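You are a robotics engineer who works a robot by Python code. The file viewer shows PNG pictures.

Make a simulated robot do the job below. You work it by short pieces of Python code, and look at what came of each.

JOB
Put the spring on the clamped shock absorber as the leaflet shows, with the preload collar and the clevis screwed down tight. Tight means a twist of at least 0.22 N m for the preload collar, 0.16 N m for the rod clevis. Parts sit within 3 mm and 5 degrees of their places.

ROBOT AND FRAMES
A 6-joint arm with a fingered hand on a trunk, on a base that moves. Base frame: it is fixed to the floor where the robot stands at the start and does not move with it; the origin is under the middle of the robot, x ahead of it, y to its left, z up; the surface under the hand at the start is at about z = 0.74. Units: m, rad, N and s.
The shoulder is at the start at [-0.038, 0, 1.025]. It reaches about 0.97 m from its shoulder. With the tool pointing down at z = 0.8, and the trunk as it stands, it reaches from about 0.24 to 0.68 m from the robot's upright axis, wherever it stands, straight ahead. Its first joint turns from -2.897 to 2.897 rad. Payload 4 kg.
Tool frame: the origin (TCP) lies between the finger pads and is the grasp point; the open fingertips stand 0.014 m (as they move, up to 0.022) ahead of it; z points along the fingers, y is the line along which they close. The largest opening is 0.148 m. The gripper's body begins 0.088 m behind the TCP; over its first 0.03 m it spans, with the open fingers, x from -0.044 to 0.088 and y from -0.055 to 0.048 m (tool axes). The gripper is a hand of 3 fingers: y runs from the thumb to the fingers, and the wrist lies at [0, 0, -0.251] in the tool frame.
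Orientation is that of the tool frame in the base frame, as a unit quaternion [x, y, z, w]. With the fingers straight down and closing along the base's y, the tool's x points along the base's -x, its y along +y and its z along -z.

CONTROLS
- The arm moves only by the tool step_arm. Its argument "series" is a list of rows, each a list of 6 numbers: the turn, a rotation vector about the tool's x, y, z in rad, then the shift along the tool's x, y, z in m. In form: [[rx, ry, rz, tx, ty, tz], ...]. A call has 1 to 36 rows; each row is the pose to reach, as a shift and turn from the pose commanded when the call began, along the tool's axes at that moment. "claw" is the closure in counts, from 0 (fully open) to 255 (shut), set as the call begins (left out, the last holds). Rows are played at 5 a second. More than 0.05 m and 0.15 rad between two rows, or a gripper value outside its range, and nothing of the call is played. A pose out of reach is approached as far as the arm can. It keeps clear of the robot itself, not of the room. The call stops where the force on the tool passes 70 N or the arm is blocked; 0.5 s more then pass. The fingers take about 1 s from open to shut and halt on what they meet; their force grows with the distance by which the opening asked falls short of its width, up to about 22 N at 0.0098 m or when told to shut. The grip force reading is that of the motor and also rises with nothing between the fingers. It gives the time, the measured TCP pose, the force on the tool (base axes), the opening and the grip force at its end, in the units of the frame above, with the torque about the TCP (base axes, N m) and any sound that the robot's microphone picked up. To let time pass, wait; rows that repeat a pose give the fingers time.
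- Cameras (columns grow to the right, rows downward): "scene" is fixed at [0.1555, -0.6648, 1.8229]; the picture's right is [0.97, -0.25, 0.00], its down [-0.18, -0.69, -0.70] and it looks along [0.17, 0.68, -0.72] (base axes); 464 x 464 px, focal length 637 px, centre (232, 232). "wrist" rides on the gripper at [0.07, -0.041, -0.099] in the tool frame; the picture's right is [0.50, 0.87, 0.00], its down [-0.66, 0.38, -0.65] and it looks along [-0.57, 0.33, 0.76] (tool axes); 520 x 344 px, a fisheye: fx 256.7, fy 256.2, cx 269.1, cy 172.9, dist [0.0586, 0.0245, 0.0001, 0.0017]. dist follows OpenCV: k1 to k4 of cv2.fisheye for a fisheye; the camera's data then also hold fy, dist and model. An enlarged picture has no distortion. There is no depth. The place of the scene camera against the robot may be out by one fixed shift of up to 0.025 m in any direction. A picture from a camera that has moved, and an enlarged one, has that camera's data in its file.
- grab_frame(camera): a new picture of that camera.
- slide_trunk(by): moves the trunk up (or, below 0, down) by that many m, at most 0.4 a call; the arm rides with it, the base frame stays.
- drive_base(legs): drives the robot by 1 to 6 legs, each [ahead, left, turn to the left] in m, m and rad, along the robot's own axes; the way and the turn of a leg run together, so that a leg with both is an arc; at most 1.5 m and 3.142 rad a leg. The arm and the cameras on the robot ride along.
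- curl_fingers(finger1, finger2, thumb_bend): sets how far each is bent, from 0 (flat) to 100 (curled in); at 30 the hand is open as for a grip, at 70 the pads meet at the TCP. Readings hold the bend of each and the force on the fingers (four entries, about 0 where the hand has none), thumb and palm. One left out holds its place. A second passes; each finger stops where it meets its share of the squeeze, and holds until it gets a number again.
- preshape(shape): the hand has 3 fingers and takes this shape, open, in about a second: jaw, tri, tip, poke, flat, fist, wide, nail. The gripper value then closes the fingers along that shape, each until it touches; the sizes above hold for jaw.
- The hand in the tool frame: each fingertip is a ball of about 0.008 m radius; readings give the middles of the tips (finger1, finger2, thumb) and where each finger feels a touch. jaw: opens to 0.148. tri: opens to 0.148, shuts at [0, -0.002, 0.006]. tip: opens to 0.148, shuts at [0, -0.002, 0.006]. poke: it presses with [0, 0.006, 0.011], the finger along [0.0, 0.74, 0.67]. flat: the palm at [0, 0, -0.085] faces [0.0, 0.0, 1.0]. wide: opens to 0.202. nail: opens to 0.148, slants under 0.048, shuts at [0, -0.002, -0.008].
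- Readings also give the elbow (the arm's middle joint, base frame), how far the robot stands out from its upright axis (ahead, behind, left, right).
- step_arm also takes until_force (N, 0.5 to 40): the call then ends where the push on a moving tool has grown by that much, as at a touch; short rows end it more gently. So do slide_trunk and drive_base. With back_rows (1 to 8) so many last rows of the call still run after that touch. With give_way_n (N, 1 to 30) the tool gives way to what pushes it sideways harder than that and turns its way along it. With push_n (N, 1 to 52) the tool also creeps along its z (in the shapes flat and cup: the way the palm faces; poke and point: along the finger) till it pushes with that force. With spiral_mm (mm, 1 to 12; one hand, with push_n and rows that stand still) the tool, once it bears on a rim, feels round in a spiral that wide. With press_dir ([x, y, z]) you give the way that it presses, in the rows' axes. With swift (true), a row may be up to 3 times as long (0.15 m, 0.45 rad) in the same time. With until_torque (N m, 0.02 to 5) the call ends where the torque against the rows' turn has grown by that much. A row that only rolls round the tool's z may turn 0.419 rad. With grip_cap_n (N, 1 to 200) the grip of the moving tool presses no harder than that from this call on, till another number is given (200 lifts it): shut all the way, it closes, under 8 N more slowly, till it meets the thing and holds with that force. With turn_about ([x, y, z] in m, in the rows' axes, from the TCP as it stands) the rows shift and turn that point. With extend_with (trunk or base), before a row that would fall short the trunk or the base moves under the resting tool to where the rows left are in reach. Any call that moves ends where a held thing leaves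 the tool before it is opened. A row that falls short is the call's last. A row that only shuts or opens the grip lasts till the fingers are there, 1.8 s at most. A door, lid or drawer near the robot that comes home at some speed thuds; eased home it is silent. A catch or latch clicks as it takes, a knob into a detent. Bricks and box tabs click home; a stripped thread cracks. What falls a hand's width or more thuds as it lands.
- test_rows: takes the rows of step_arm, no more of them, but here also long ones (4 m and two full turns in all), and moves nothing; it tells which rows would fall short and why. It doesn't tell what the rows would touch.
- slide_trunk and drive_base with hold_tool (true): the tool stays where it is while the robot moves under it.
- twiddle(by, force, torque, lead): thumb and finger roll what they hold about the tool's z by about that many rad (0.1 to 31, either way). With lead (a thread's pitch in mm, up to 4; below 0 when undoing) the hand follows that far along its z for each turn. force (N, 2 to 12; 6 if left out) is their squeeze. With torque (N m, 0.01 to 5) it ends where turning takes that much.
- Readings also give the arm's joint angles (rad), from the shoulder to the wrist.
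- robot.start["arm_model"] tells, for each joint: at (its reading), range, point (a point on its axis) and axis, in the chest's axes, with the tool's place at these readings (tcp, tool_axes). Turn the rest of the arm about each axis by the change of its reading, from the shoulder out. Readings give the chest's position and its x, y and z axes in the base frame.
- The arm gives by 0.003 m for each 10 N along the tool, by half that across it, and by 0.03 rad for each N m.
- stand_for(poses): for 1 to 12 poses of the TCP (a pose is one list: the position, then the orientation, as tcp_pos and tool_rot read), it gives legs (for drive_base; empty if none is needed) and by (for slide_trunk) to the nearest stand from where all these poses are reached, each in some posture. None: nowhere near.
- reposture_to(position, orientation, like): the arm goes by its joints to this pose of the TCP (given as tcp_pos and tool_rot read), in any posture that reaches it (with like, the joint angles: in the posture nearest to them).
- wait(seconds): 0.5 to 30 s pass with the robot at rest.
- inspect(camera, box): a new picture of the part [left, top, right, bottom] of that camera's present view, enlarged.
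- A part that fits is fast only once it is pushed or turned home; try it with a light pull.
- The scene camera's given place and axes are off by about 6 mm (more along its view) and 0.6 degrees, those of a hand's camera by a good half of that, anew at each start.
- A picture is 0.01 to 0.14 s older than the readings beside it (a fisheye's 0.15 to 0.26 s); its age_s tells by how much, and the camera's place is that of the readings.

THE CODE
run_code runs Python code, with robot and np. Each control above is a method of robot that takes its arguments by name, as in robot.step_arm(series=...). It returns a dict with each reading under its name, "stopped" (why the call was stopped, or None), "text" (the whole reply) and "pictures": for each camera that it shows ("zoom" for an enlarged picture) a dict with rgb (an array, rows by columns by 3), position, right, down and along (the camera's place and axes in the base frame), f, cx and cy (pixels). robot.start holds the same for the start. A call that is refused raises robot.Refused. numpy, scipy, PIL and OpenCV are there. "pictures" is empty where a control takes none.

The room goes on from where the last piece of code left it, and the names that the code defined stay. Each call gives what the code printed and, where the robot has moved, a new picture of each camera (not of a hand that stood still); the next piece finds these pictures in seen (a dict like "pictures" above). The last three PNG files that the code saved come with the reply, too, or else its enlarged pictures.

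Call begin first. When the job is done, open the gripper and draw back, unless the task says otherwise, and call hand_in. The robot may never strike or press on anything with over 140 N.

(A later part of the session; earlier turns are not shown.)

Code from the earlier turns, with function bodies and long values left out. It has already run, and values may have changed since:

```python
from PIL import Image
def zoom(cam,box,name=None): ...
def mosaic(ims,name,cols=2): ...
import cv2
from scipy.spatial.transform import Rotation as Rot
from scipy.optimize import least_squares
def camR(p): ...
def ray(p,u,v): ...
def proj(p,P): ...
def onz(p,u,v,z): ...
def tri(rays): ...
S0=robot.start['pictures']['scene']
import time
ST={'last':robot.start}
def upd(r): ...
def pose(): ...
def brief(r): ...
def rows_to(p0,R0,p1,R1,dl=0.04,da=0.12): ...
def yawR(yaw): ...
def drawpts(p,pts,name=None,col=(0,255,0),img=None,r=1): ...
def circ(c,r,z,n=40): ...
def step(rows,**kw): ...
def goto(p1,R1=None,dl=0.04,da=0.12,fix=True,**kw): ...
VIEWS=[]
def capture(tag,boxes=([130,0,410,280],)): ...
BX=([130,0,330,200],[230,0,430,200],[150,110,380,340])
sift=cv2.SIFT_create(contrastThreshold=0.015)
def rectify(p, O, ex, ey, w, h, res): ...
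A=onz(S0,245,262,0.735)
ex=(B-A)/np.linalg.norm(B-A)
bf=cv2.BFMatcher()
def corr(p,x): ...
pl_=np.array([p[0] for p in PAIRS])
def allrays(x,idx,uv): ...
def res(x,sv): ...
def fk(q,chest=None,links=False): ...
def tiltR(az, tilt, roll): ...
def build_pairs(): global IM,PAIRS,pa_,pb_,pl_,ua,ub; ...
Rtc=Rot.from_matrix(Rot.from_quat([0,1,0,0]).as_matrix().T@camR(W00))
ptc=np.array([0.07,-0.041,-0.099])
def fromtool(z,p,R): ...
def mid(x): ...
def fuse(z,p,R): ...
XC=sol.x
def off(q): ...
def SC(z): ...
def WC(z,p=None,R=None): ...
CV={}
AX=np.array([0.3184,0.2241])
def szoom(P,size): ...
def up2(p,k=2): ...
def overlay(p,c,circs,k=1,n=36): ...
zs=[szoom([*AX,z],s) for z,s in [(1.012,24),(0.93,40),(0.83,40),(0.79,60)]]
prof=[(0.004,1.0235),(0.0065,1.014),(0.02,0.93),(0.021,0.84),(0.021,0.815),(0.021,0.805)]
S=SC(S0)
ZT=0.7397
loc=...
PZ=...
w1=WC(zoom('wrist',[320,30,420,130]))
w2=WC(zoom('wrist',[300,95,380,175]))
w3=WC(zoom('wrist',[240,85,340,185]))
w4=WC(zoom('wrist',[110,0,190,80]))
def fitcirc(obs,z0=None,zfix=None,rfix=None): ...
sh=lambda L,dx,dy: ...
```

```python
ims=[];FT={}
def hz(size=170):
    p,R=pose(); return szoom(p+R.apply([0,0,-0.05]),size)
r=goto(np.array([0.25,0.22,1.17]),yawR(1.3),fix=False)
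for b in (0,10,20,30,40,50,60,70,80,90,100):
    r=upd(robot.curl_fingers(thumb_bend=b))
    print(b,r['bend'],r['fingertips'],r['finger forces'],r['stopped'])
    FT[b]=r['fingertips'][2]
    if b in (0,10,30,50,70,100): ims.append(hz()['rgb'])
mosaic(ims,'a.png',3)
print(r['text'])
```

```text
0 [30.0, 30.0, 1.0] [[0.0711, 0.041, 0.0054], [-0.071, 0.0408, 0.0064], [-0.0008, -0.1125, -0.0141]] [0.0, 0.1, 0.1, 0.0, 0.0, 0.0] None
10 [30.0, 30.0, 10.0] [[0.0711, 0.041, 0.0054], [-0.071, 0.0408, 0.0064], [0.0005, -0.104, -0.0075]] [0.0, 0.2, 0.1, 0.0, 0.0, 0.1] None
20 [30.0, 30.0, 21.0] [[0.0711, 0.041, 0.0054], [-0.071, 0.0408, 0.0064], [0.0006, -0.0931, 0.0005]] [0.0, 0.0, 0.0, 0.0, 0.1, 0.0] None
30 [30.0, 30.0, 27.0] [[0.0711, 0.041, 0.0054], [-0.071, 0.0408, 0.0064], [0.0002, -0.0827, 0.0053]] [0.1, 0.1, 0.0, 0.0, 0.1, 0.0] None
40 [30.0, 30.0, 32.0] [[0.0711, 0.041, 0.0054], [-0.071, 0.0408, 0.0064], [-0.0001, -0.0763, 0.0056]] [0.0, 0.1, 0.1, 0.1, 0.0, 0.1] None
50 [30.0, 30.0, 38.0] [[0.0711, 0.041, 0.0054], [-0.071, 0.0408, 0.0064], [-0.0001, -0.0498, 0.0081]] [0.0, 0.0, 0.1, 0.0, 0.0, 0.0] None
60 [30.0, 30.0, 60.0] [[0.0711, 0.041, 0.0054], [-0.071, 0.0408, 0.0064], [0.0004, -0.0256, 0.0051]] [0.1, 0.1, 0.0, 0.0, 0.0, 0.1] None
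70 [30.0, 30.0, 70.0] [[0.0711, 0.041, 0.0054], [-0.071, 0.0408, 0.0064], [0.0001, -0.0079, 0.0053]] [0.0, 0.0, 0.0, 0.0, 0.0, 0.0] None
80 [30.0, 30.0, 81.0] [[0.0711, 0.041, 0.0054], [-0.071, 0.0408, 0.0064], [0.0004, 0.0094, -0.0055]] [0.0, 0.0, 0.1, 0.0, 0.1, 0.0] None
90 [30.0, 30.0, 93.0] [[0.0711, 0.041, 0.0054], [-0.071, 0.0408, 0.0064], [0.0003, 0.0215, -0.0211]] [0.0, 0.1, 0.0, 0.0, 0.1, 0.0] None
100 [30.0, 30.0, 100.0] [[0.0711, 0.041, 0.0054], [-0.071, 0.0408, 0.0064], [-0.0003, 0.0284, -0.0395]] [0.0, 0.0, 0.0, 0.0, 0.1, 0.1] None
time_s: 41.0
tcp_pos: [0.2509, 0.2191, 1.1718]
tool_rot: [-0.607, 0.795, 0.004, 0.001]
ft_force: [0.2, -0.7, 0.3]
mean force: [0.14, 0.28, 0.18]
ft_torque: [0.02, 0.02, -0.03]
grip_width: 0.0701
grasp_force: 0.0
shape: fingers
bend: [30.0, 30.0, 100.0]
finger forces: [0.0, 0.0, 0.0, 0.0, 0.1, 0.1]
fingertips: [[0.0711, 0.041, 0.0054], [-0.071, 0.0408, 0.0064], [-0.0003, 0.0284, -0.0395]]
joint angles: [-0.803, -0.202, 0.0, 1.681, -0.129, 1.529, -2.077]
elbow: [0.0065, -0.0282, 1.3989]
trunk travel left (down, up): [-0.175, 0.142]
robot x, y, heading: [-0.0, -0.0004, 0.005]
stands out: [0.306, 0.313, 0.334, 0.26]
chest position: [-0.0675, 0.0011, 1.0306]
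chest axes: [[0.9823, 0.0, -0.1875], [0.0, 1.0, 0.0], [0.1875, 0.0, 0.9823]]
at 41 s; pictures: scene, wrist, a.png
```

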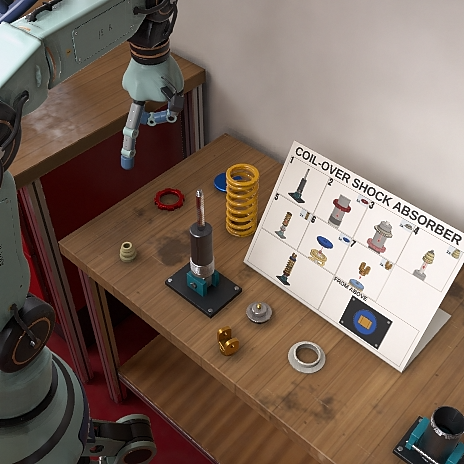

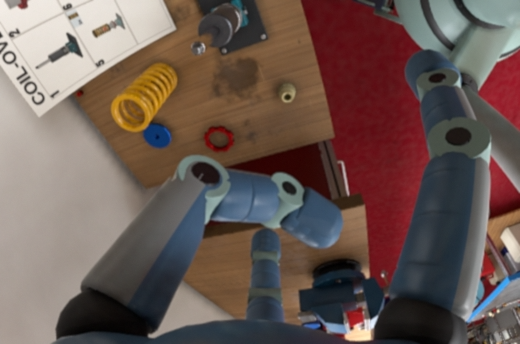

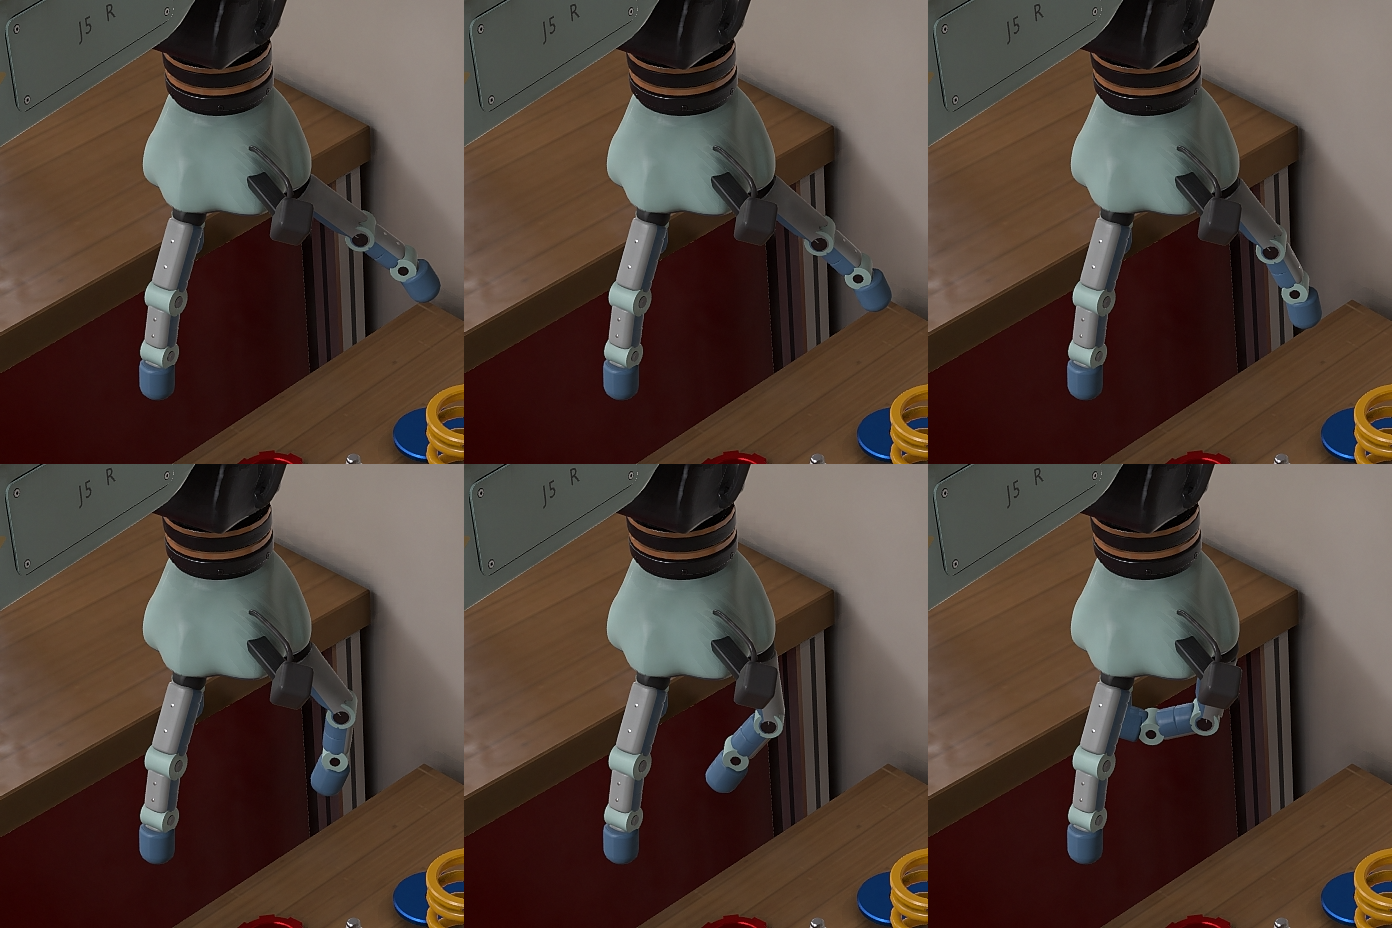

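```python
def toolcam(z):
    q=dict(z); q['position']=ptc.copy(); q['right'],q['down'],q['along']=Rtc.as_matrix().T
    q=corr(q,XC[:6]); return off(q)
T=toolcam(seen['wrist'])
def onx(p,u,v,x):
    o,d=ray(p,u,v); return o+d*(x-o[0])/d[0]
for uv in [(205,174),(289,187)]: print(onx(T,*uv,0.009))
print(proj(T,[[0,0.0284,-0.0395],[0.0711,0.041,0.0054],[-0.071,0.0408,0.0064],[0,0,0]]))
print('open',[onx(T,*uv,0.009) for uv in [(70,135),(92,78)]])
idx=[0,1,3,4,5,6]
def ik(p,R,q0,chest=None):
    q0=np.array(q0,float); Rm=R.as_matrix()
    def f(x):
        q=q0.copy();q[idx]=x; pp,RR=fk(q,chest)
        return np.r_[pp-p,0.3*Rot.from_matrix(Rm.T@RR).as_rotvec()]
    s=least_squares(f,q0[idx]); q=q0.copy(); q[idx]=s.x
    return q,np.linalg.norm(s.fun)
def pinchpose(c,az,th,g):
    R=tiltR(az,th,0); return np.array(c)-R.apply(g),R
G=np.array([0,0.0255,0.007])
qn=ST['last']['joint angles']
for th in (35,45):
  q=[-0.5,0,0,2.0,0.5,1.0,-2.0]
  print('tilt',th)
  for az in range(200,-161,-20):
    p,R=pinchpose([*AX,0.835],np.radians(az),np.radians(th),G)
    q,e=ik(p,R,q)
    L=fk(q,links=True)[2]
    print(az,np.round(q[idx],2),round(e,4),'elbow',np.round(L[3],2),'wrist',np.round(L[5],2))
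```

```text
[ 0.009  -0.0262 -0.0405]
[ 0.009   0.0055 -0.03  ]
[[324.6453 236.391 ]
 [422.8673  72.9954]
 [265.8949 238.0128]
 [265.1797 150.7994]]
open [array([ 0.009 , -0.0671, -0.0475]), array([ 0.009 , -0.0782, -0.0169])]
tilt 35
200 [-0.51  0.69  1.47  0.01  1.42 -2.97] 0.0 elbow [0.24 0.13 1.24] wrist [0.48 0.28 1.03]
180 [-0.41  0.65  1.54  0.17  1.35 -2.8 ] 0.0 elbow [0.25 0.1  1.25] wrist [0.49 0.22 1.03]
160 [-0.32  0.59  1.67  0.33  1.22 -2.66] 0.0 elbow [0.24 0.08 1.27] wrist [0.48 0.17 1.03]
140 [-0.24  0.5   1.83  0.5   1.07 -2.55] 0.0 elbow [0.22 0.05 1.29] wrist [0.45 0.12 1.03]
120 [-0.18  0.41  2.02  0.72  0.89 -2.48] 0.0 elbow [0.2  0.03 1.31] wrist [0.4  0.08 1.03]
100 [-0.15  0.33  2.22  1.01  0.71 -2.48] 0.0 elbow [0.18 0.02 1.33] wrist [0.35 0.06 1.03]
80 [-0.18  0.25  2.4   1.44  0.54 -2.58] 0.0 elbow [0.15 0.02 1.35] wrist [0.29 0.06 1.03]
60 [-0.28  0.19  2.55  2.12  0.43 -2.86] 0.0 elbow [0.13 0.03 1.36] wrist [0.23 0.08 1.03]
40 [-0.48  0.17  2.64  3.    0.43 -3.25] 0.0 elbow [0.12 0.05 1.36] wrist [0.19 0.12 1.03]
20 [-0.71  0.2   2.63  3.78  0.51 -3.5 ] 0.0 elbow [0.11 0.07 1.36] wrist [0.16 0.17 1.03]
0 [-0.88  0.26  2.53  4.39  0.62 -3.62] 0.0 elbow [0.11 0.1  1.36] wrist [0.15 0.22 1.03]
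-20 [-0.97  0.34  2.37  4.85  0.75 -3.68] 0.0 elbow [0.11 0.13 1.34] wrist [0.16 0.28 1.03]
-40 [-0.98  0.42  2.18  5.19  0.89 -3.69] 0.0 elbow [0.13 0.16 1.33] wrist [0.19 0.33 1.03]
-60 [-0.95  0.51  1.98  5.44  1.04 -3.65] 0.0 elbow [0.14 0.18 1.3 ] wrist [0.23 0.37 1.03]
-80 [-0.88  0.58  1.8   5.64  1.18 -3.57] 0.0 elbow [0.17 0.18 1.28] wrist [0.29 0.39 1.03]
-100 [-0.8   0.65  1.64  5.82  1.31 -3.45] 0.0 elbow [0.19 0.18 1.26] wrist [0.35 0.39 1.03]
-120 [-0.71  0.69  1.52  5.98  1.4  -3.31] 0.0 elbow [0.21 0.18 1.25] wrist [0.4  0.37 1.03]
-140 [-0.61  0.71  1.46  6.14  1.44 -3.14] 0.0 elbow [0.23 0.16 1.24] wrist [0.45 0.33 1.03]
-160 [-0.51  0.69  1.47  6.29  1.42 -2.97] 0.0 elbow [0.24 0.13 1.24] wrist [0.48 0.28 1.03]
tilt 45
200 [-0.5   0.82  1.31  0.03  1.62 -2.98] 0.0 elbow [0.26 0.14 1.2 ] wrist [0.51 0.29 1.  ]
180 [-0.38  0.77  1.4   0.21  1.54 -2.83] 0.0 elbow [0.27 0.11 1.21] wrist [0.52 0.22 1.  ]
160 [-0.28  0.69  1.56  0.39  1.39 -2.71] 0.0 elbow [0.26 0.07 1.24] wrist [0.51 0.16 1.  ]
140 [-0.18  0.6   1.76  0.59  1.22 -2.64] 0.0 elbow [0.25 0.05 1.26] wrist [0.47 0.1  1.  ]
120 [-0.11  0.5   1.98  0.83  1.03 -2.63] 0.0 elbow [0.23 0.02 1.29] wrist [0.42 0.05 1.  ]
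100 [-0.07  0.41  2.21  1.15  0.86 -2.69] 0.0 elbow [0.2  0.01 1.31] wrist [0.35 0.03 1.  ]
80 [-0.08  0.33  2.43  1.62  0.74 -2.87] 0.0 elbow [0.18 0.01 1.33] wrist [0.28 0.03 1.  ]
60 [-0.19  0.28  2.62  2.26  0.72 -3.11] 0.0 elbow [0.16 0.03 1.34] wrist [0.22 0.05 1.  ]
40 [-0.43  0.28  2.72  2.95  0.8  -3.26] 0.0 elbow [0.15 0.06 1.34] wrist [0.16 0.1  1.  ]
20 [-0.74  0.31  2.71  3.62  0.86 -3.29] 0.0 elbow [0.14 0.1  1.34] wrist [0.13 0.16 1.  ]
0 [-0.95  0.37  2.58  4.22  0.87 -3.35] 0.0 elbow [0.12 0.14 1.34] wrist [0.12 0.22 1.  ]
-20 [-1.04  0.44  2.39  4.71  0.93 -3.45] 0.0 elbow [0.12 0.17 1.32] wrist [0.13 0.29 1.  ]
-40 [-1.04  0.52  2.16  5.09  1.04 -3.53] 0.0 elbow [0.13 0.19 1.3 ] wrist [0.17 0.35 1.  ]
-60 [-1.    0.61  1.93  5.37  1.19 -3.55] 0.0 elbow [0.15 0.21 1.28] wrist [0.22 0.4  1.  ]
-80 [-0.92  0.69  1.71  5.59  1.34 -3.51] 0.0 elbow [0.17 0.21 1.25] wrist [0.28 0.42 1.  ]
-100 [-0.82  0.76  1.52  5.78  1.48 -3.43] 0.0 elbow [0.2  0.21 1.23] wrist [0.35 0.42 1.  ]
-120 [-0.72  0.81  1.37  5.96  1.59 -3.3 ] 0.0 elbow [0.23 0.2  1.21] wrist [0.42 0.4  1.  ]
-140 [-0.61  0.84  1.3   6.14  1.64 -3.15] 0.0 elbow [0.25 0.17 1.2 ] wrist [0.47 0.35 1.  ]
-160 [-0.5   0.82  1.31  6.32  1.62 -2.98] 0.0 elbow [0.26 0.14 1.2 ] wrist [0.51 0.29 1.  ]
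at 41 s; pictures: none, as the robot has not moved
```

```python
r=upd(robot.curl_fingers(thumb_bend=30))
r=upd(robot.slide_trunk(by=0.13)); print(r['text'])
for th in (30,35,45):
  q=[-0.2,0.5,0,1.8,-2.6,-1.0,0.6]
  print('tilt',th)
  for az in range(140,-101,-20):
    p,R=pinchpose([*AX,0.835],np.radians(az),np.radians(th),G)
    q,e=ik(p,R,q)
    L=fk(q,links=True)[2]
    print(az,np.round(q[idx],2),round(e,4),'elbow',np.round(L[3],2),'wrist',np.round(L[5],2))
for az in (130,85,40,-5):
  for z in (0.748,0.9,1.05):
    p,R=pinchpose([0.2962,0.5185,z],np.radians(az),np.radians(30),G)
    q,e=ik(p,R,[-1,0.6,0,1.5,0,-0.5,0]);L=fk(q,links=True)[2]
    print('pick',az,z,np.round(q[idx],2),round(e,4),'elbow',np.round(L[3],2),'wrist',np.round(L[5],2))
for z in (0.85,0.9,0.95,1.0,1.05):
    p,R=pinchpose([*AX,z],np.radians(85),np.radians(30),G)
    q,e=ik(p,R,[-0.2,0.3,0,2.2,-1.5,-0.5,0]);L=fk(q,links=True)[2]
    print('place',z,np.round(q[idx],2),round(e,4),'elbow',np.round(L[3],2),'wrist',np.round(L[5],2))
print(tri([ray(S,205,68),ray(toolcam(VIEWS[1]['raw']) and WC(VIEWS[1]['raw'],VIEWS[1]['p'],VIEWS[1]['R']),311,271)]))
```

```text
time_s: 44.3
tcp_pos: [0.2473, 0.2198, 1.2994]
tool_rot: [-0.607, 0.795, 0.002, 0.001]
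ft_force: [-1.3, 0.4, 0.4]
ft_torque: [-0.03, -0.06, -0.03]
grip_width: 0.1264
grasp_force: 0.1
shape: fingers
bend: [30.0, 30.0, 30.0]
finger forces: [0.0, 0.0, 0.1, 0.0, 0.1, 0.1]
fingertips: [[0.0711, 0.041, 0.0054], [-0.071, 0.0408, 0.0064], [0.0002, -0.0815, 0.0058]]
joint angles: [-0.768, -0.183, 0.0, 1.745, -0.058, 1.513, -2.107]
elbow: [0.0006, -0.0201, 1.5312]
trunk travel left (down, up): [-0.305, 0.012]
robot x, y, heading: [-0.0001, -0.0004, 0.005]
stands out: [0.337, 0.26, 0.334, 0.26]
chest position: [-0.0459, 0.0006, 1.1595]
chest axes: [[0.9959, 0.0, -0.091], [0.0, 1.0, -0.0001], [0.091, 0.0001, 0.9959]]
tilt 30
140 [-0.27  0.81  1.9  -2.53 -0.75  0.43] 0.0 elbow [0.29 0.08 1.36] wrist [0.43 0.13 1.05]
120 [-0.22  0.76  2.07 -2.21 -0.61  0.39] 0.0 elbow [0.28 0.06 1.37] wrist [0.39 0.09 1.05]
100 [-0.2   0.73  2.23 -1.71 -0.51  0.19] 0.0 elbow [0.28 0.06 1.39] wrist [0.34 0.08 1.05]
80 [-0.23  0.7   2.39 -1.08 -0.52 -0.09] 0.0 elbow [0.27 0.06 1.39] wrist [0.29 0.08 1.05]
60 [-0.33  0.71  2.51 -0.53 -0.64 -0.22] 0.0 elbow [0.26 0.09 1.39] wrist [0.24 0.09 1.05]
40 [-0.51  0.72  2.57 -0.09 -0.75 -0.13] 0.0 elbow [0.25 0.13 1.39] wrist [0.2  0.13 1.05]
20 [-0.71  0.73  2.56  0.34 -0.75  0.03] 0.0 elbow [0.22 0.18 1.39] wrist [0.18 0.17 1.05]
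0 [-0.86  0.73  2.47  0.8  -0.66  0.08] 0.0 elbow [0.19 0.21 1.39] wrist [0.17 0.22 1.05]
-20 [-0.94  0.75  2.33  1.33 -0.59 -0.05] 0.0 elbow [0.17 0.23 1.39] wrist [0.18 0.28 1.05]
-40 [-0.95  0.78  2.17  1.84 -0.62 -0.23] 0.0 elbow [0.17 0.24 1.38] wrist [0.2  0.32 1.05]
-60 [-0.92  0.82  2.    2.23 -0.72 -0.33] 0.0 elbow [0.18 0.24 1.37] wrist [0.24 0.35 1.05]
-80 [-0.87  0.86  1.85  2.5  -0.85 -0.33] 0.0 elbow [0.2  0.24 1.35] wrist [0.29 0.37 1.05]
-100 [-0.79  0.9   1.71  2.71 -0.96 -0.26] 0.0 elbow [0.23 0.23 1.34] wrist [0.34 0.37 1.05]
tilt 35
140 [-0.24  0.86  1.85 -2.5  -0.84  0.39] 0.0 elbow [0.3  0.07 1.34] wrist [0.45 0.12 1.03]
120 [-0.18  0.81  2.03 -2.18 -0.69  0.32] 0.0 elbow [0.3  0.05 1.36] wrist [0.4  0.08 1.03]
100 [-0.15  0.76  2.22 -1.69 -0.6   0.12] 0.0 elbow [0.29 0.04 1.37] wrist [0.35 0.06 1.03]
80 [-0.18  0.75  2.39 -1.09 -0.63 -0.15] 0.0 elbow [0.28 0.05 1.38] wrist [0.29 0.06 1.03]
60 [-0.29  0.76  2.53 -0.56 -0.78 -0.26] 0.0 elbow [0.28 0.08 1.38] wrist [0.23 0.08 1.03]
40 [-0.49  0.78  2.6  -0.11 -0.93 -0.13] 0.0 elbow [0.26 0.14 1.37] wrist [0.19 0.12 1.03]
20 [-0.73  0.79  2.59  0.33 -0.92  0.07] 0.0 elbow [0.22 0.2  1.37] wrist [0.16 0.17 1.03]
0 [-0.9   0.79  2.49  0.8  -0.79  0.14] 0.0 elbow [0.19 0.23 1.38] wrist [0.15 0.22 1.03]
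-20 [-0.98  0.79  2.33  1.32 -0.69  0.02] 0.0 elbow [0.17 0.24 1.38] wrist [0.16 0.28 1.03]
-40 [-0.99  0.82  2.15  1.82 -0.71 -0.17] 0.0 elbow [0.17 0.25 1.37] wrist [0.19 0.33 1.03]
-60 [-0.96  0.86  1.97  2.21 -0.81 -0.29] 0.0 elbow [0.18 0.25 1.35] wrist [0.23 0.37 1.03]
-80 [-0.89  0.91  1.79  2.49 -0.94 -0.3 ] 0.0 elbow [0.2  0.25 1.34] wrist [0.29 0.39 1.03]
-100 [-0.81  0.96  1.64  2.7  -1.06 -0.24] 0.0 elbow [0.23 0.24 1.32] wrist [0.35 0.39 1.03]
tilt 45
140 [-0.19  0.96  1.75 -2.46 -1.02  0.33] 0.0 elbow [0.32 0.06 1.31] wrist [0.47 0.1  1.  ]
120 [-0.11  0.9   1.96 -2.15 -0.87  0.24] 0.0 elbow [0.32 0.04 1.33] wrist [0.42 0.05 1.  ]
100 [-0.07  0.86  2.18 -1.69 -0.78  0.02] 0.0 elbow [0.31 0.02 1.34] wrist [0.35 0.03 1.  ]
80 [-0.08  0.85  2.38 -1.15 -0.84 -0.24] 0.0 elbow [0.31 0.03 1.35] wrist [0.28 0.03 1.  ]
60 [-0.2   0.89  2.54 -0.64 -1.05 -0.34] 0.0 elbow [0.31 0.06 1.33] wrist [0.22 0.05 1.  ]
40 [-0.45  0.94  2.63 -0.15 -1.28 -0.16] 0.0 elbow [0.29 0.14 1.32] wrist [0.17 0.1  1.  ]
20 [-0.77  0.94  2.61  0.36 -1.25  0.14] 0.0 elbow [0.23 0.23 1.32] wrist [0.13 0.16 1.  ]
0 [-0.99  0.91  2.49  0.84 -1.03  0.25] 0.0 elbow [0.18 0.27 1.34] wrist [0.12 0.22 1.  ]
-20 [-1.07  0.9   2.31  1.34 -0.88  0.12] 0.0 elbow [0.15 0.28 1.35] wrist [0.13 0.29 1.  ]
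-40 [-1.07  0.92  2.1   1.82 -0.88 -0.09] 0.0 elbow [0.16 0.28 1.34] wrist [0.17 0.35 1.  ]
-60 [-1.01  0.96  1.88  2.19 -0.99 -0.23] 0.0 elbow [0.17 0.28 1.32] wrist [0.22 0.4  1.  ]
-80 [-0.93  1.02  1.67  2.47 -1.13 -0.26] 0.0 elbow [0.2  0.27 1.3 ] wrist [0.28 0.42 1.  ]
-100 [-0.83  1.07  1.49  2.68 -1.27 -0.23] 0.0 elbow [0.23 0.26 1.28] wrist [0.35 0.42 1.  ]
pick 130 0.748 [-0.76  1.19  1.36 -2.33 -0.66  0.94] 0.0 elbow [0.25 0.25 1.24] wrist [0.39 0.4  0.96]
pick 130 0.9 [-0.77  0.86  1.52 -2.46 -0.78  1.13] 0.0 elbow [0.22 0.22 1.35] wrist [0.39 0.4  1.11]
pick 130 1.05 [-0.79  0.62  1.48 -2.59 -1.    1.35] 0.0 elbow [0.18 0.18 1.42] wrist [0.39 0.4  1.26]
pick 85 0.748 [-0.86  1.06  1.78 -0.91 -0.3   0.29] 0.0 elbow [0.22 0.26 1.28] wrist [0.28 0.37 0.96]
pick 85 0.9 [-0.88  0.7   1.92 -1.69 -0.23  1.13] 0.0 elbow [0.18 0.21 1.4 ] wrist [0.28 0.37 1.11]
pick 85 1.05 [-0.91  0.4   1.89  0.56  0.41 -1.07] 0.0 elbow [0.13 0.14 1.47] wrist [0.28 0.37 1.26]
pick 40 0.748 [-1.1   1.07  1.81  0.78 -0.39 -0.43] 0.0 elbow [0.15 0.31 1.29] wrist [0.18 0.42 0.96]
pick 40 0.9 [-1.13  0.71  1.95  1.4  -0.29 -1.06] 0.0 elbow [0.12 0.25 1.41] wrist [0.18 0.42 1.11]
pick 40 1.05 [-1.15  0.4   1.92 -0.81  0.41  1.13] 0.0 elbow [0.09 0.17 1.48] wrist [0.18 0.42 1.26]
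pick -5 0.748 [-1.25  1.19  1.45  2.01 -0.67 -0.83] 0.0 elbow [0.11 0.34 1.25] wrist [0.15 0.53 0.96]
pick -5 0.9 [-1.27  0.87  1.6   2.2  -0.77 -1.06] 0.0 elbow [0.1  0.3  1.36] wrist [0.15 0.53 1.11]
pick -5 1.05 [-1.29  0.61  1.56  2.39 -0.97 -1.32] 0.0 elbow [0.08 0.24 1.43] wrist [0.15 0.53 1.26]
place 0.85 [-0.22  0.66  2.37 -1.3  -0.5   0.04] 0.0 elbow [0.26 0.06 1.4 ] wrist [0.31 0.07 1.06]
place 0.9 [-0.22  0.5   2.4  -1.53 -0.48  0.3 ] 0.0 elbow [0.22 0.05 1.45] wrist [0.31 0.07 1.11]
place 0.95 [-0.23  0.35  2.41 -1.8  -0.49  0.61] 0.0 elbow [0.17 0.04 1.48] wrist [0.31 0.07 1.16]
place 1.0 [-0.23  0.2   2.4  -2.06 -0.55  0.91] 0.0 elbow [0.13 0.03 1.5 ] wrist [0.31 0.07 1.21]
place 1.05 [-0.23  0.07  2.36 -2.26 -0.64  1.16] 0.0 elbow [0.08 0.02 1.52] wrist [0.31 0.07 1.26]
(array([0.4662, 0.8496, 0.8937]), [0.0034920865716812927, 0.003492086571681164])
at 44 s; pictures: scene, wrist
```

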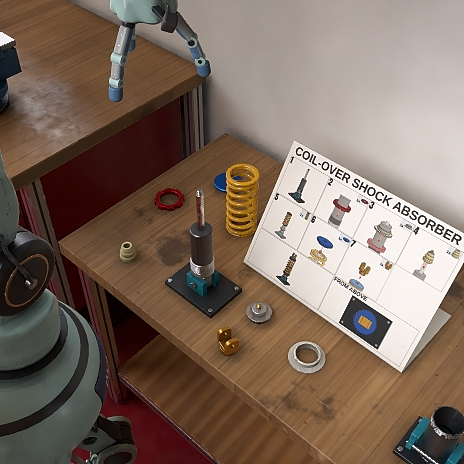

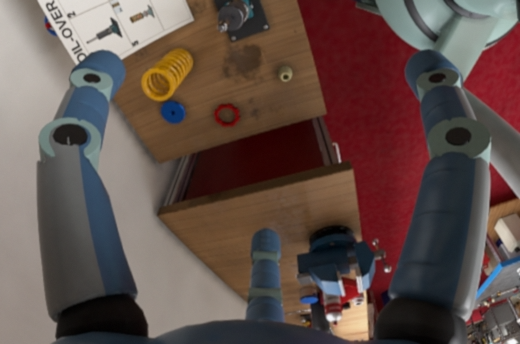

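```python
CC=np.array([0.2962,0.5185])
p,R=pinchpose([0.29,0.46,1.12],np.radians(40),np.radians(30),G)
q,e=ik(p,R,[-1.15,0.35,0,1.9,2.4,-0.45,-2.0]);print(q,e)
# look at the joint-space path
qa=np.array(ST['last']['joint angles'])
for s in np.linspace(0,1,6): print(np.round(fk(qa+(q-qa)*s)[0],3))
r=upd(robot.reposture_to(position=list(map(float,p)),orientation=list(map(float,R.as_quat())),like=list(map(float,q))));print(r['text'])
```

```text
[-1.1237  0.1677  0.      2.032   2.5153 -0.4904 -2.2407] 1.500943976857159e-15
[0.246 0.22  1.3  ]
[0.211 0.386 1.296]
[0.218 0.501 1.329]
[0.272 0.545 1.32 ]
[0.312 0.521 1.235]
[0.27  0.444 1.113]
Traceback (most recent call last):
  File "code21", line 7, in <module>
    r=upd(robot.reposture_to(position=list(map(float,p)),orientation=list(map(float,R.as_quat())),like=list(map(float,q))));print(r['text'])
          ~~~~~~~~~~~~~~~~~~^^^^^^^^^^^^^^^^^^^^^^^^^^^^^^^^^^^^^^^^^^^^^^^^^^^^^^^^^^^^^^^^^^^^^^^^^^^^^^^^^^^^^^^^^^^^^^
Refused: it found no way there; nothing moved
at 44 s; pictures: scene, wrist
```

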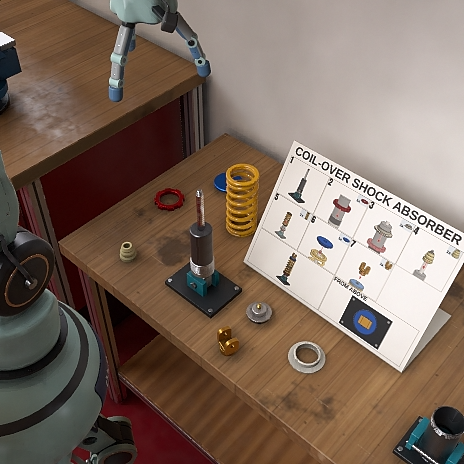

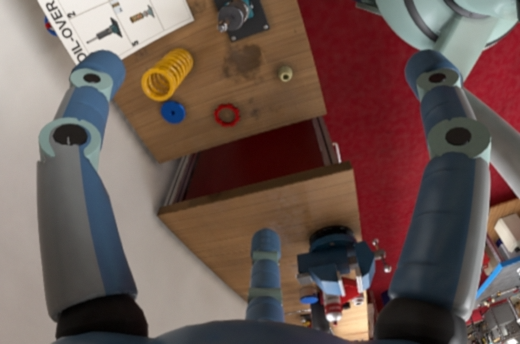

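```python
def jrows(qs,dl=0.035,da=0.11):
    # rows following a joint-space polyline from the present joints
    p0,R0=pose(); qa=np.array(ST['last']['joint angles'],float)
    out=[];lp,lR=p0,R0;lq=qa
    for qb in qs:
        qb=np.array(qb,float)
        for s in np.linspace(0,1,201)[1:]:
            q=qa+(qb-qa)*s; p,Rm=fk(q); R=Rot.from_matrix(Rm)
            if np.linalg.norm(p-lp)>dl or (lR.inv()*R).magnitude()>da or np.abs(q-lq).max()>0.16 or (s==1 and np.abs(q-lq).max()>1e-6):
                out.append((p,R));lp,lR,lq=p,R,q
        qa=qb
    return out
def play(poses,**kw):
    r=None
    while poses:
        p0,R0=pose(); ch,poses=poses[:36],poses[36:]
        rows=[list(map(float,np.r_[(R0.inv()*R).as_rotvec(),R0.inv().apply(p-p0)])) for p,R in ch]
        r=step(rows,**kw)
        if r['stopped']: print('STOP',r['stopped']); break
    return r
qB=np.array([-0.95,0.25,0,2.2,0,0.3,0.0]);qC=np.array([-0.95,0.35,0,2.25,0,-0.3,0.0])
for q in (qB,qC): 
    p,Rm,L=fk(q,links=True);print(p,Rm[:,2],Rm[:,1],L[5])
P1=jrows([qB]);print(len(P1),np.array([p for p,R in P1])[::3])
```

```text
[0.2482 0.3868 1.0118] [ 0.137   0.3103 -0.9407] [0.5701 0.7519 0.3311] [0.2138 0.309  1.2476]
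[0.2999 0.4575 1.0225] [ 0.3714  0.6064 -0.7031] [0.4537 0.5421 0.7074] [0.2068 0.3055 1.1987]
18 [[0.2533 0.2351 1.2818]
 [0.268  0.2768 1.2267]
 [0.274  0.3134 1.1719]
 [0.2725 0.3438 1.1186]
 [0.2649 0.3669 1.0694]
 [0.2532 0.3826 1.0264]]
at 44 s; pictures: none, as the robot has not moved
```

```python
qB=np.array([-1.0,0.0,0,2.1,0,0.3,0.0]);qC=np.array([-1.0,0.2,0,2.2,0,-0.3,0.0])
for q in (qB,qC): 
    p,Rm,L=fk(q,links=True);print(p,Rm[:,2],Rm[:,1],L[5])
P1=jrows([qB]);print(min(p[2] for p,R in P1))
r=play(P1);brief(r)
p,Rm=fk(qC)
r=upd(robot.reposture_to(position=list(map(float,p)),orientation=list(map(float,Rot.from_matrix(Rm).as_quat())),like=list(map(float,qC))));brief(r)
```

```text
[0.2708 0.4422 1.1786] [ 0.2964  0.5682 -0.7676] [0.4582 0.6206 0.6364] [0.1965 0.2998 1.371 ]
[0.3016 0.4966 1.1314] [ 0.4186  0.7262 -0.5453] [0.3501 0.4249 0.8348] [0.1967 0.3146 1.268 ]
1.1786042314760925
{'time_s': 48.2, 'stopped': None, 'tcp_pos': [0.2731, 0.4411, 1.1773], 'tool_rot': [0.282, 0.898, 0.334, 0.061], 'ft_force': [-0.8, 0.2, -0.3], 'ft_torque': [-0.02, 0.03, 0.01], 'grip_width': 0.1264, 'grasp_force': 0.0, 'joint angles': [-1.004, -0.002, 0.0, 2.101, -0.021, 0.3, 0.028]}
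Traceback (most recent call last):
  File "code23", line 7, in <module>
    r=upd(robot.reposture_to(position=list(map(float,p)),orientation=list(map(float,Rot.from_matrix(Rm).as_quat())),like=list(map(float,qC))));brief(r)
          ~~~~~~~~~~~~~~~~~~^^^^^^^^^^^^^^^^^^^^^^^^^^^^^^^^^^^^^^^^^^^^^^^^^^^^^^^^^^^^^^^^^^^^^^^^^^^^^^^^^^^^^^^^^^^^^^^^^^^^^^^^^^^^^^^^^
Refused: it found no way there; nothing moved
at 48 s; pictures: scene, wrist
```

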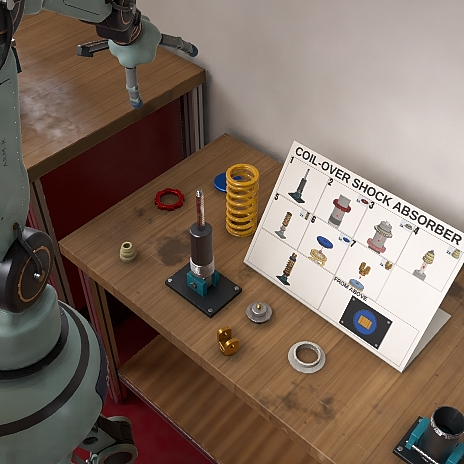

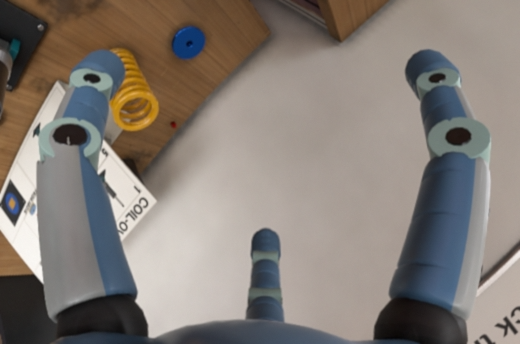

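```python
def torows(poses):
    p0,R0=pose(); return [list(map(float,np.r_[(R0.inv()*R).as_rotvec(),R0.inv().apply(p-p0)])) for p,R in poses]
P2=jrows([qC],da=0.06)
print(len(P2),robot.test_rows(series=torows(P2))['text'])
qD,e=ik(*pinchpose([*CC,0.88],np.radians(40),np.radians(30),G),[-1.13,0.75,0,1.93,1.3,-0.3,-0.95]);print(qD)
P3=jrows([qC,qD]);print(len(P3),robot.test_rows(series=torows(P3))['text'])
```

```text
5 would fall short: row 2, 3, 4, 5 (row 2: the arm would meet the robot's body; short by 0.006 m and 0.017 rad; the last pose is in reach with the trunk moved by -0.05 m; with extend_with the robot looks for a place from which the rows are in reach)
fingertips at the last pose, as now bent (base frame): [[0.262, 0.556, 1.17], [0.381, 0.48, 1.16], [0.279, 0.466, 1.062]]
[-1.1298  0.7543  0.      1.9446  1.2713 -0.2975 -0.9207]
12 would fall short: row 2, 3, 4, 5, 6, 7, 8, 9, 10, 11, 12 (row 2: the arm would meet the robot's body; short by 0.017 m and 0.052 rad; another posture of the arm reaches the last pose; with extend_with the robot looks for a place from which the rows are in reach)
fingertips at the last pose, as now bent (base frame): [[0.261, 0.581, 0.891], [0.353, 0.473, 0.891], [0.226, 0.458, 0.829]]
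at 48 s; pictures: scene, wrist
```

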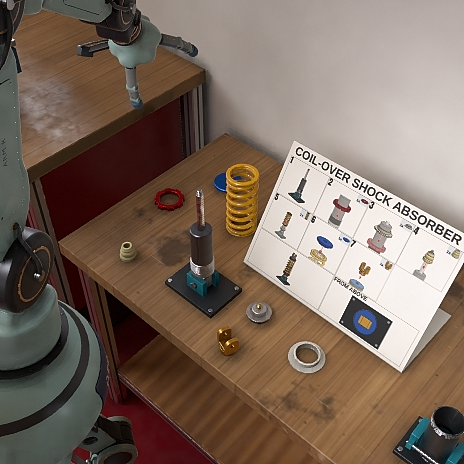

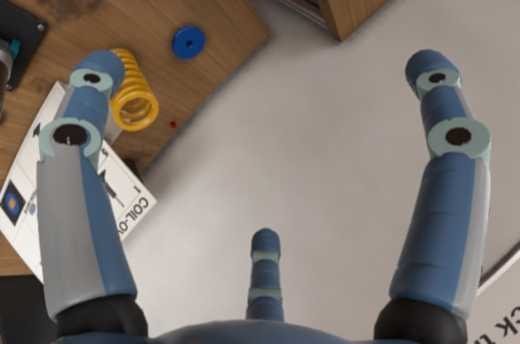

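```python
def tj(qs,da=0.08):
    P=jrows(qs,da=da); t=robot.test_rows(series=torows(P)[:36])['text'].split('\nfingertips')[0]
    print(len(P),t[:330])
q0=np.array(ST['last']['joint angles'])
tj([[-1,0.2,0,2.5,0,0.3,0]])
tj([[-1,0.2,0,2.5,0,0.8,0]])
tj([[-1,0.2,0,1.7,0,0.3,0],[-1,0.2,0,1.7,0,-0.4,0]])
tj([[-1,0.0,0,2.1,0,-0.4,0]])
tj([[-1,0.7,0,2.0,0,0.3,0],[-1,0.7,0,2.0,0,-0.4,0]])
tj([[-0.5,0.7,0,2.1,0,0.8,0],[-0.5,0.7,0,2.55,0,0.8,0]])
```

```text
9 would fall short: row 4, 5, 6, 7, 8, 9 (row 4: the arm would meet the robot's body; short by 0.032 m and 0.07 rad; the last pose is in reach with the trunk moved by -0.05 m; with extend_with the robot looks for a place from which the rows are in reach)
14 would fall short: row 5, 6, 7, 8, 9, 10, 11, 12, 13, 14 (row 5: the arm would meet the robot's body; short by 0.02 m and 0.052 rad; the last pose is in reach with the trunk moved by -0.05 m; with extend_with the robot looks for a place from which the rows are in reach)
14 would fall short: row 2, 3, 4, 5, 6, 7, 8, 9, 10, 11, 12, 13, 14 (row 2: the arm would meet the robot's body; short by 0.015 m and 0.017 rad; no clear posture reaches the last pose from here; it does with the base 0.071 m ahead and 0.071 to the left; it does with the tool turned by [-0.14, 0.087, 0.192] rad about the base axes; 
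9 every row is in reach
19 would fall short: row 1, 2, 3, 4, 5, 6, 7, 8, 9, 10, 11, 12, 13, 14, 15, 16, 17, 18, 19 (row 1: the arm would meet the robot's body; short by 0.006 m and 0.017 rad; another posture of the arm reaches the last pose; with extend_with the robot looks for a place from which the rows are in reach)
23 would fall short: row 20, 21, 22, 23 (row 20: the arm would meet the robot's body; short by 0.026 m and 0.052 rad; no clear posture reaches the last pose from here; it does with the base -0.1 m ahead and 0.0 to the left; with extend_with the robot looks for a place from which the rows are in reach)
at 48 s; pictures: scene, wrist
```

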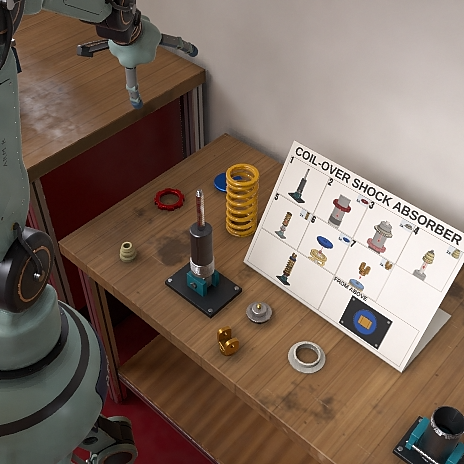

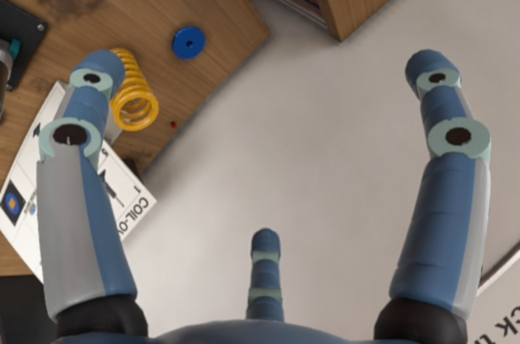

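```python
qL=np.array([-0.5,0.1,0,1.45,0,1.95,2.45])
p,Rm,L=fk(qL,links=True);print(p,Rm@Rtc.as_matrix()[:,2])
P=jrows([[-0.7,-0.15,0,1.8,0,1.0,1.0],qL]);print(len(P),min(p[2] for p,R in P));print(robot.test_rows(series=torows(P)[:36])['text'])
r=play(P);brief(r)
robot.wait(seconds=0.5)
Image.fromarray(robot.grab_frame(camera='wrist')['pictures']['wrist']['rgb']).resize((1040,688),Image.LANCZOS).save('a.png')
```

```text
[0.2936 0.1588 1.3094] [-0.8877 -0.2027 -0.4133]
29 1.1885602952038117
every row is in reach
fingertips at the last pose, as now bent (base frame): [[0.343, 0.094, 1.297], [0.219, 0.149, 1.34], [0.318, 0.233, 1.282]]
{'time_s': 54.4, 'stopped': None, 'tcp_pos': [0.2962, 0.1589, 1.3119], 'tool_rot': [0.96, -0.177, -0.178, 0.122], 'ft_force': [-0.3, 0.1, -0.6], 'ft_torque': [0.0, 0.03, -0.01], 'grip_width': 0.1264, 'grasp_force': 0.1, 'joint angles': [-0.499, 0.106, 0.0, 1.429, -0.007, 1.96, 2.442]}
at 55 s; pictures: scene, wrist, a.png
```

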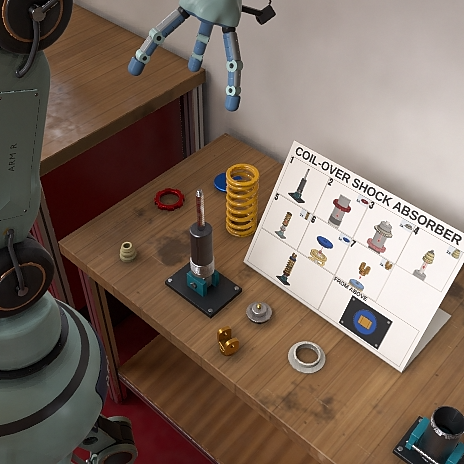

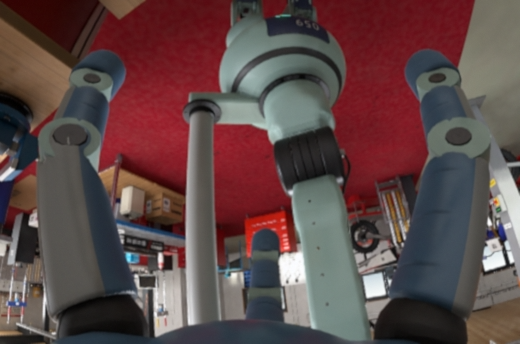

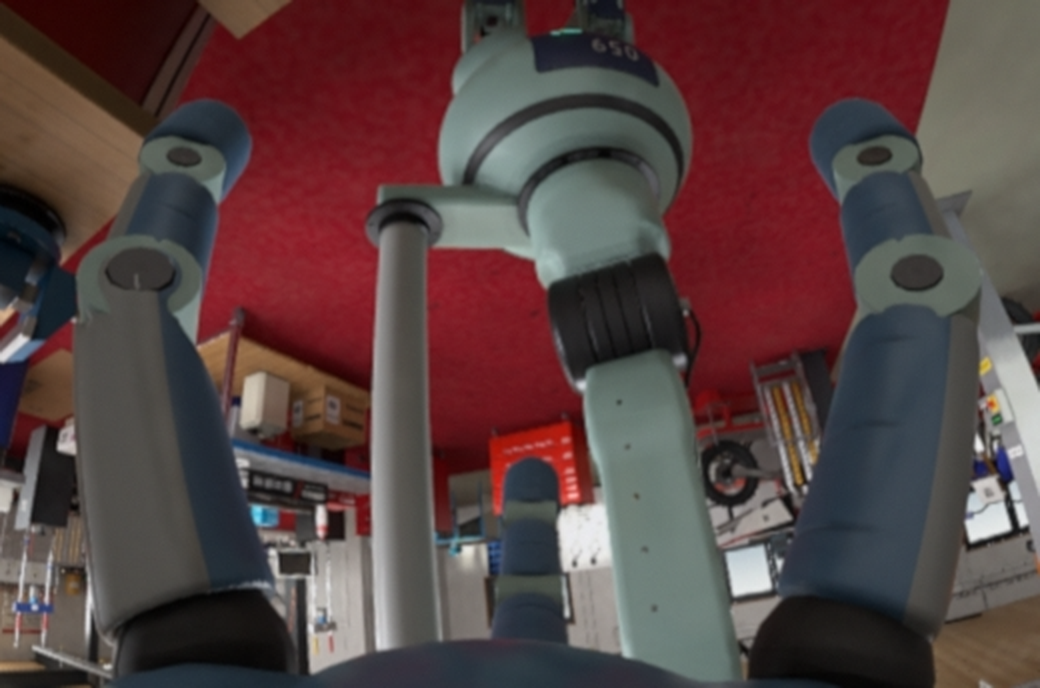

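```python
r=play(jrows([[-0.1,0.0,0,1.6,0,1.45,0.0]]));brief(r)
r=upd(robot.drive_base(legs=[[-0.13,-0.02,0.0]]));print(r['stopped'],r['robot x, y, heading'],r['stands out'])
r=upd(robot.drive_base(legs=[[0,0,0.6]]));print(r['text'])
```

```text
{'time_s': 58.9, 'stopped': None, 'tcp_pos': [0.4036, 0.0405, 1.2711], 'tool_rot': [0.672, 0.74, 0.0, -0.005], 'ft_force': [-1.1, 0.9, 1.2], 'ft_torque': [-0.01, -0.02, 0.0], 'grip_width': 0.1264, 'grasp_force': 0.0, 'joint angles': [-0.101, 0.002, 0.0, 1.597, -0.003, 1.459, 0.005]}
None [-0.1285, -0.0204, 0.002] [0.464, 0.26, 0.334, 0.26]
time_s: 62.7
tcp_pos: [0.1739, 0.2507, 1.2717]
tool_rot: [0.411, 0.912, -0.003, -0.003]
ft_force: [-0.2, 0.3, -0.3]
ft_torque: [0.02, 0.01, -0.04]
grip_width: 0.1264
grasp_force: 0.2
shape: fingers
bend: [30.0, 30.0, 30.0]
finger forces: [0.0, 0.0, 0.1, 0.1, 0.1, 0.1]
fingertips: [[0.0711, 0.041, 0.0054], [-0.071, 0.0408, 0.0064], [0.0002, -0.0815, 0.0058]]
joint angles: [-0.103, 0.002, 0.0, 1.597, -0.005, 1.457, 0.009]
elbow: [-0.0811, 0.0195, 1.5255]
trunk travel left (down, up): [-0.304, 0.013]
robot x, y, heading: [-0.1235, -0.0182, 0.629]
stands out: [0.463, 0.26, 0.334, 0.26]
chest position: [-0.1618, -0.0455, 1.1595]
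chest axes: [[0.8042, 0.5872, -0.0923], [-0.5897, 0.8076, 0.0], [0.0745, 0.0544, 0.9957]]
at 63 s; pictures: scene, wrist
```

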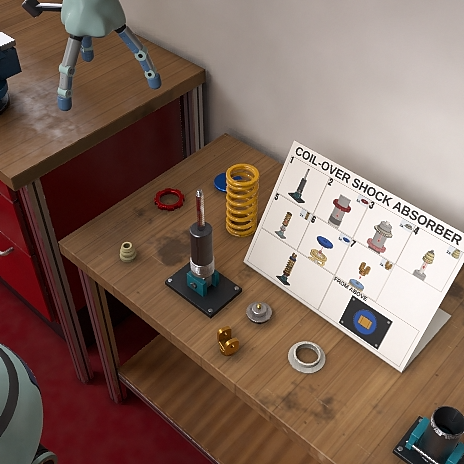

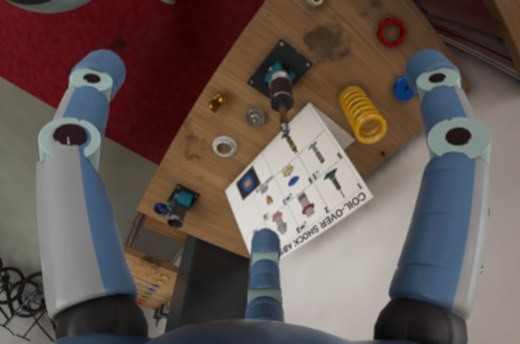

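```python
e,P,nn=mid(XC)
good=(abs(e)<0.0004)&(nn>0.25)
PL=P[good&(pl_==1)]
for it in range(4):
    c0=PL.mean(0); n_=np.linalg.svd(PL-c0,full_matrices=False)[2][2]; d_=(PL-c0)@n_; PL=PL[abs(d_)<max(0.001,2*d_.std())]
print(c0,n_,d_.std(),len(PL))
A2=A-n_*((A-c0)@n_); ex2=np.cross(n_,[0,0,1.]);ex2/=np.linalg.norm(ex2); ex2*=np.sign(ex2@ex); ey2=np.cross(n_,ex2); ey2*=np.sign(ey2[2])
ZT=0.7395
planes2=[(np.array([0.0,-0.25,ZT]),np.array([1.,0,0]),np.array([0,1.,0]),1150,1400,0.0007),(A2,ex2,ey2,640,480,0.0007)]
def pfeat(z,pl):
    im,m,H=rectify(z,*pl)
    m=cv2.erode(m,np.ones((15,15),np.uint8))
    g=cv2.createCLAHE(2.0,(8,8)).apply(cv2.cvtColor(im,cv2.COLOR_RGB2GRAY))
    k,d=sift.detectAndCompute(g,m)
    if d is None: return np.zeros((0,2)),None,np.zeros((0,2))
    xy=np.array([a.pt for a in k]).reshape(-1,2); h=np.c_[xy,np.ones(len(xy))]@H.T
    return xy,d,h[:,:2]/h[:,2:]
REF=[[pfeat(z,pl) for vi in CV for z in CV[vi]] for pl in planes2]
def localize(zs,verbose=True):
    # zs: calibrated zoom pictures from one resting pose; returns the camera correction
    X=[];U=[];K=[]
    for zi,z in enumerate(zs):
        for pl,RF in zip(planes2,REF):
            xy,d,uv=pfeat(z,pl)
            if len(xy)<8: continue
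            for rxy,rd,_ in RF:
                if len(rxy)<8: continue
                ms=[m for m,n in bf.knnMatch(d,rd,k=2) if m.distance<0.75*n.distance and np.linalg.norm(xy[m.queryIdx]-rxy[m.trainIdx])<40]
                if len(ms)<8: continue
                M,inl=cv2.estimateAffine2D(np.array([xy[m.queryIdx] for m in ms]),np.array([rxy[m.trainIdx] for m in ms]),ransacReprojThreshold=1.5)
                if M is None or inl.sum()<8: continue
                g=[m for m,o in zip(ms,inl[:,0]) if o]; g=g[::max(1,len(g)//30)]
                for m in g:
                    a=rxy[m.trainIdx]; X.append(pl[0]+pl[5]*(a[0]*pl[1]+a[1]*pl[2]));U.append(uv[m.queryIdx]);K.append(zi)
    X=np.array(X);U=np.array(U);K=np.array(K)
    if len(X)<20: print('few matches',len(X)); return np.zeros(6)
    def f(x):
        r=[((proj(corr(z,x),X[K==i])-U[K==i])/z['f']/0.002).ravel() for i,z in enumerate(zs) if (K==i).any()]
        return np.r_[np.concatenate(r),x[:3]/0.002,x[3:]/0.003]
    s=least_squares(f,np.zeros(6),loss='soft_l1',f_scale=0.4,x_scale=0.001)
    Rc=camR(zs[0])
    if verbose: print('n',len(X),'med',np.median(abs(s.fun))*2,'mrad; true-reported: rot',Rc@s.x[:3],'pos',Rc@s.x[3:])
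    return s.x
upd(robot.wait(seconds=0.5))
zs=[WC(zoom('wrist',b)) for b in BX]
t=time.time();x=localize(zs);print(time.time()-t)
for z in zs[:1]: Image.fromarray(overlay(corr(z,x),AX,[(0.004,1.0235),(0.0226,0.923),(0.024,0.837)],2)).save('a.png')
```

```text
[0.5282 0.2289 0.8582] [ 0.7305  0.4655 -0.4996] 0.0003487887426331289 4744
n 3862 med 0.3643199276533837 mrad; true-reported: rot [ 0.0003  0.0006 -0.0001] pos [ 0.0023 -0.0006  0.0009]
10.159210681915283
at 63 s; pictures: scene, wrist, a.png
```

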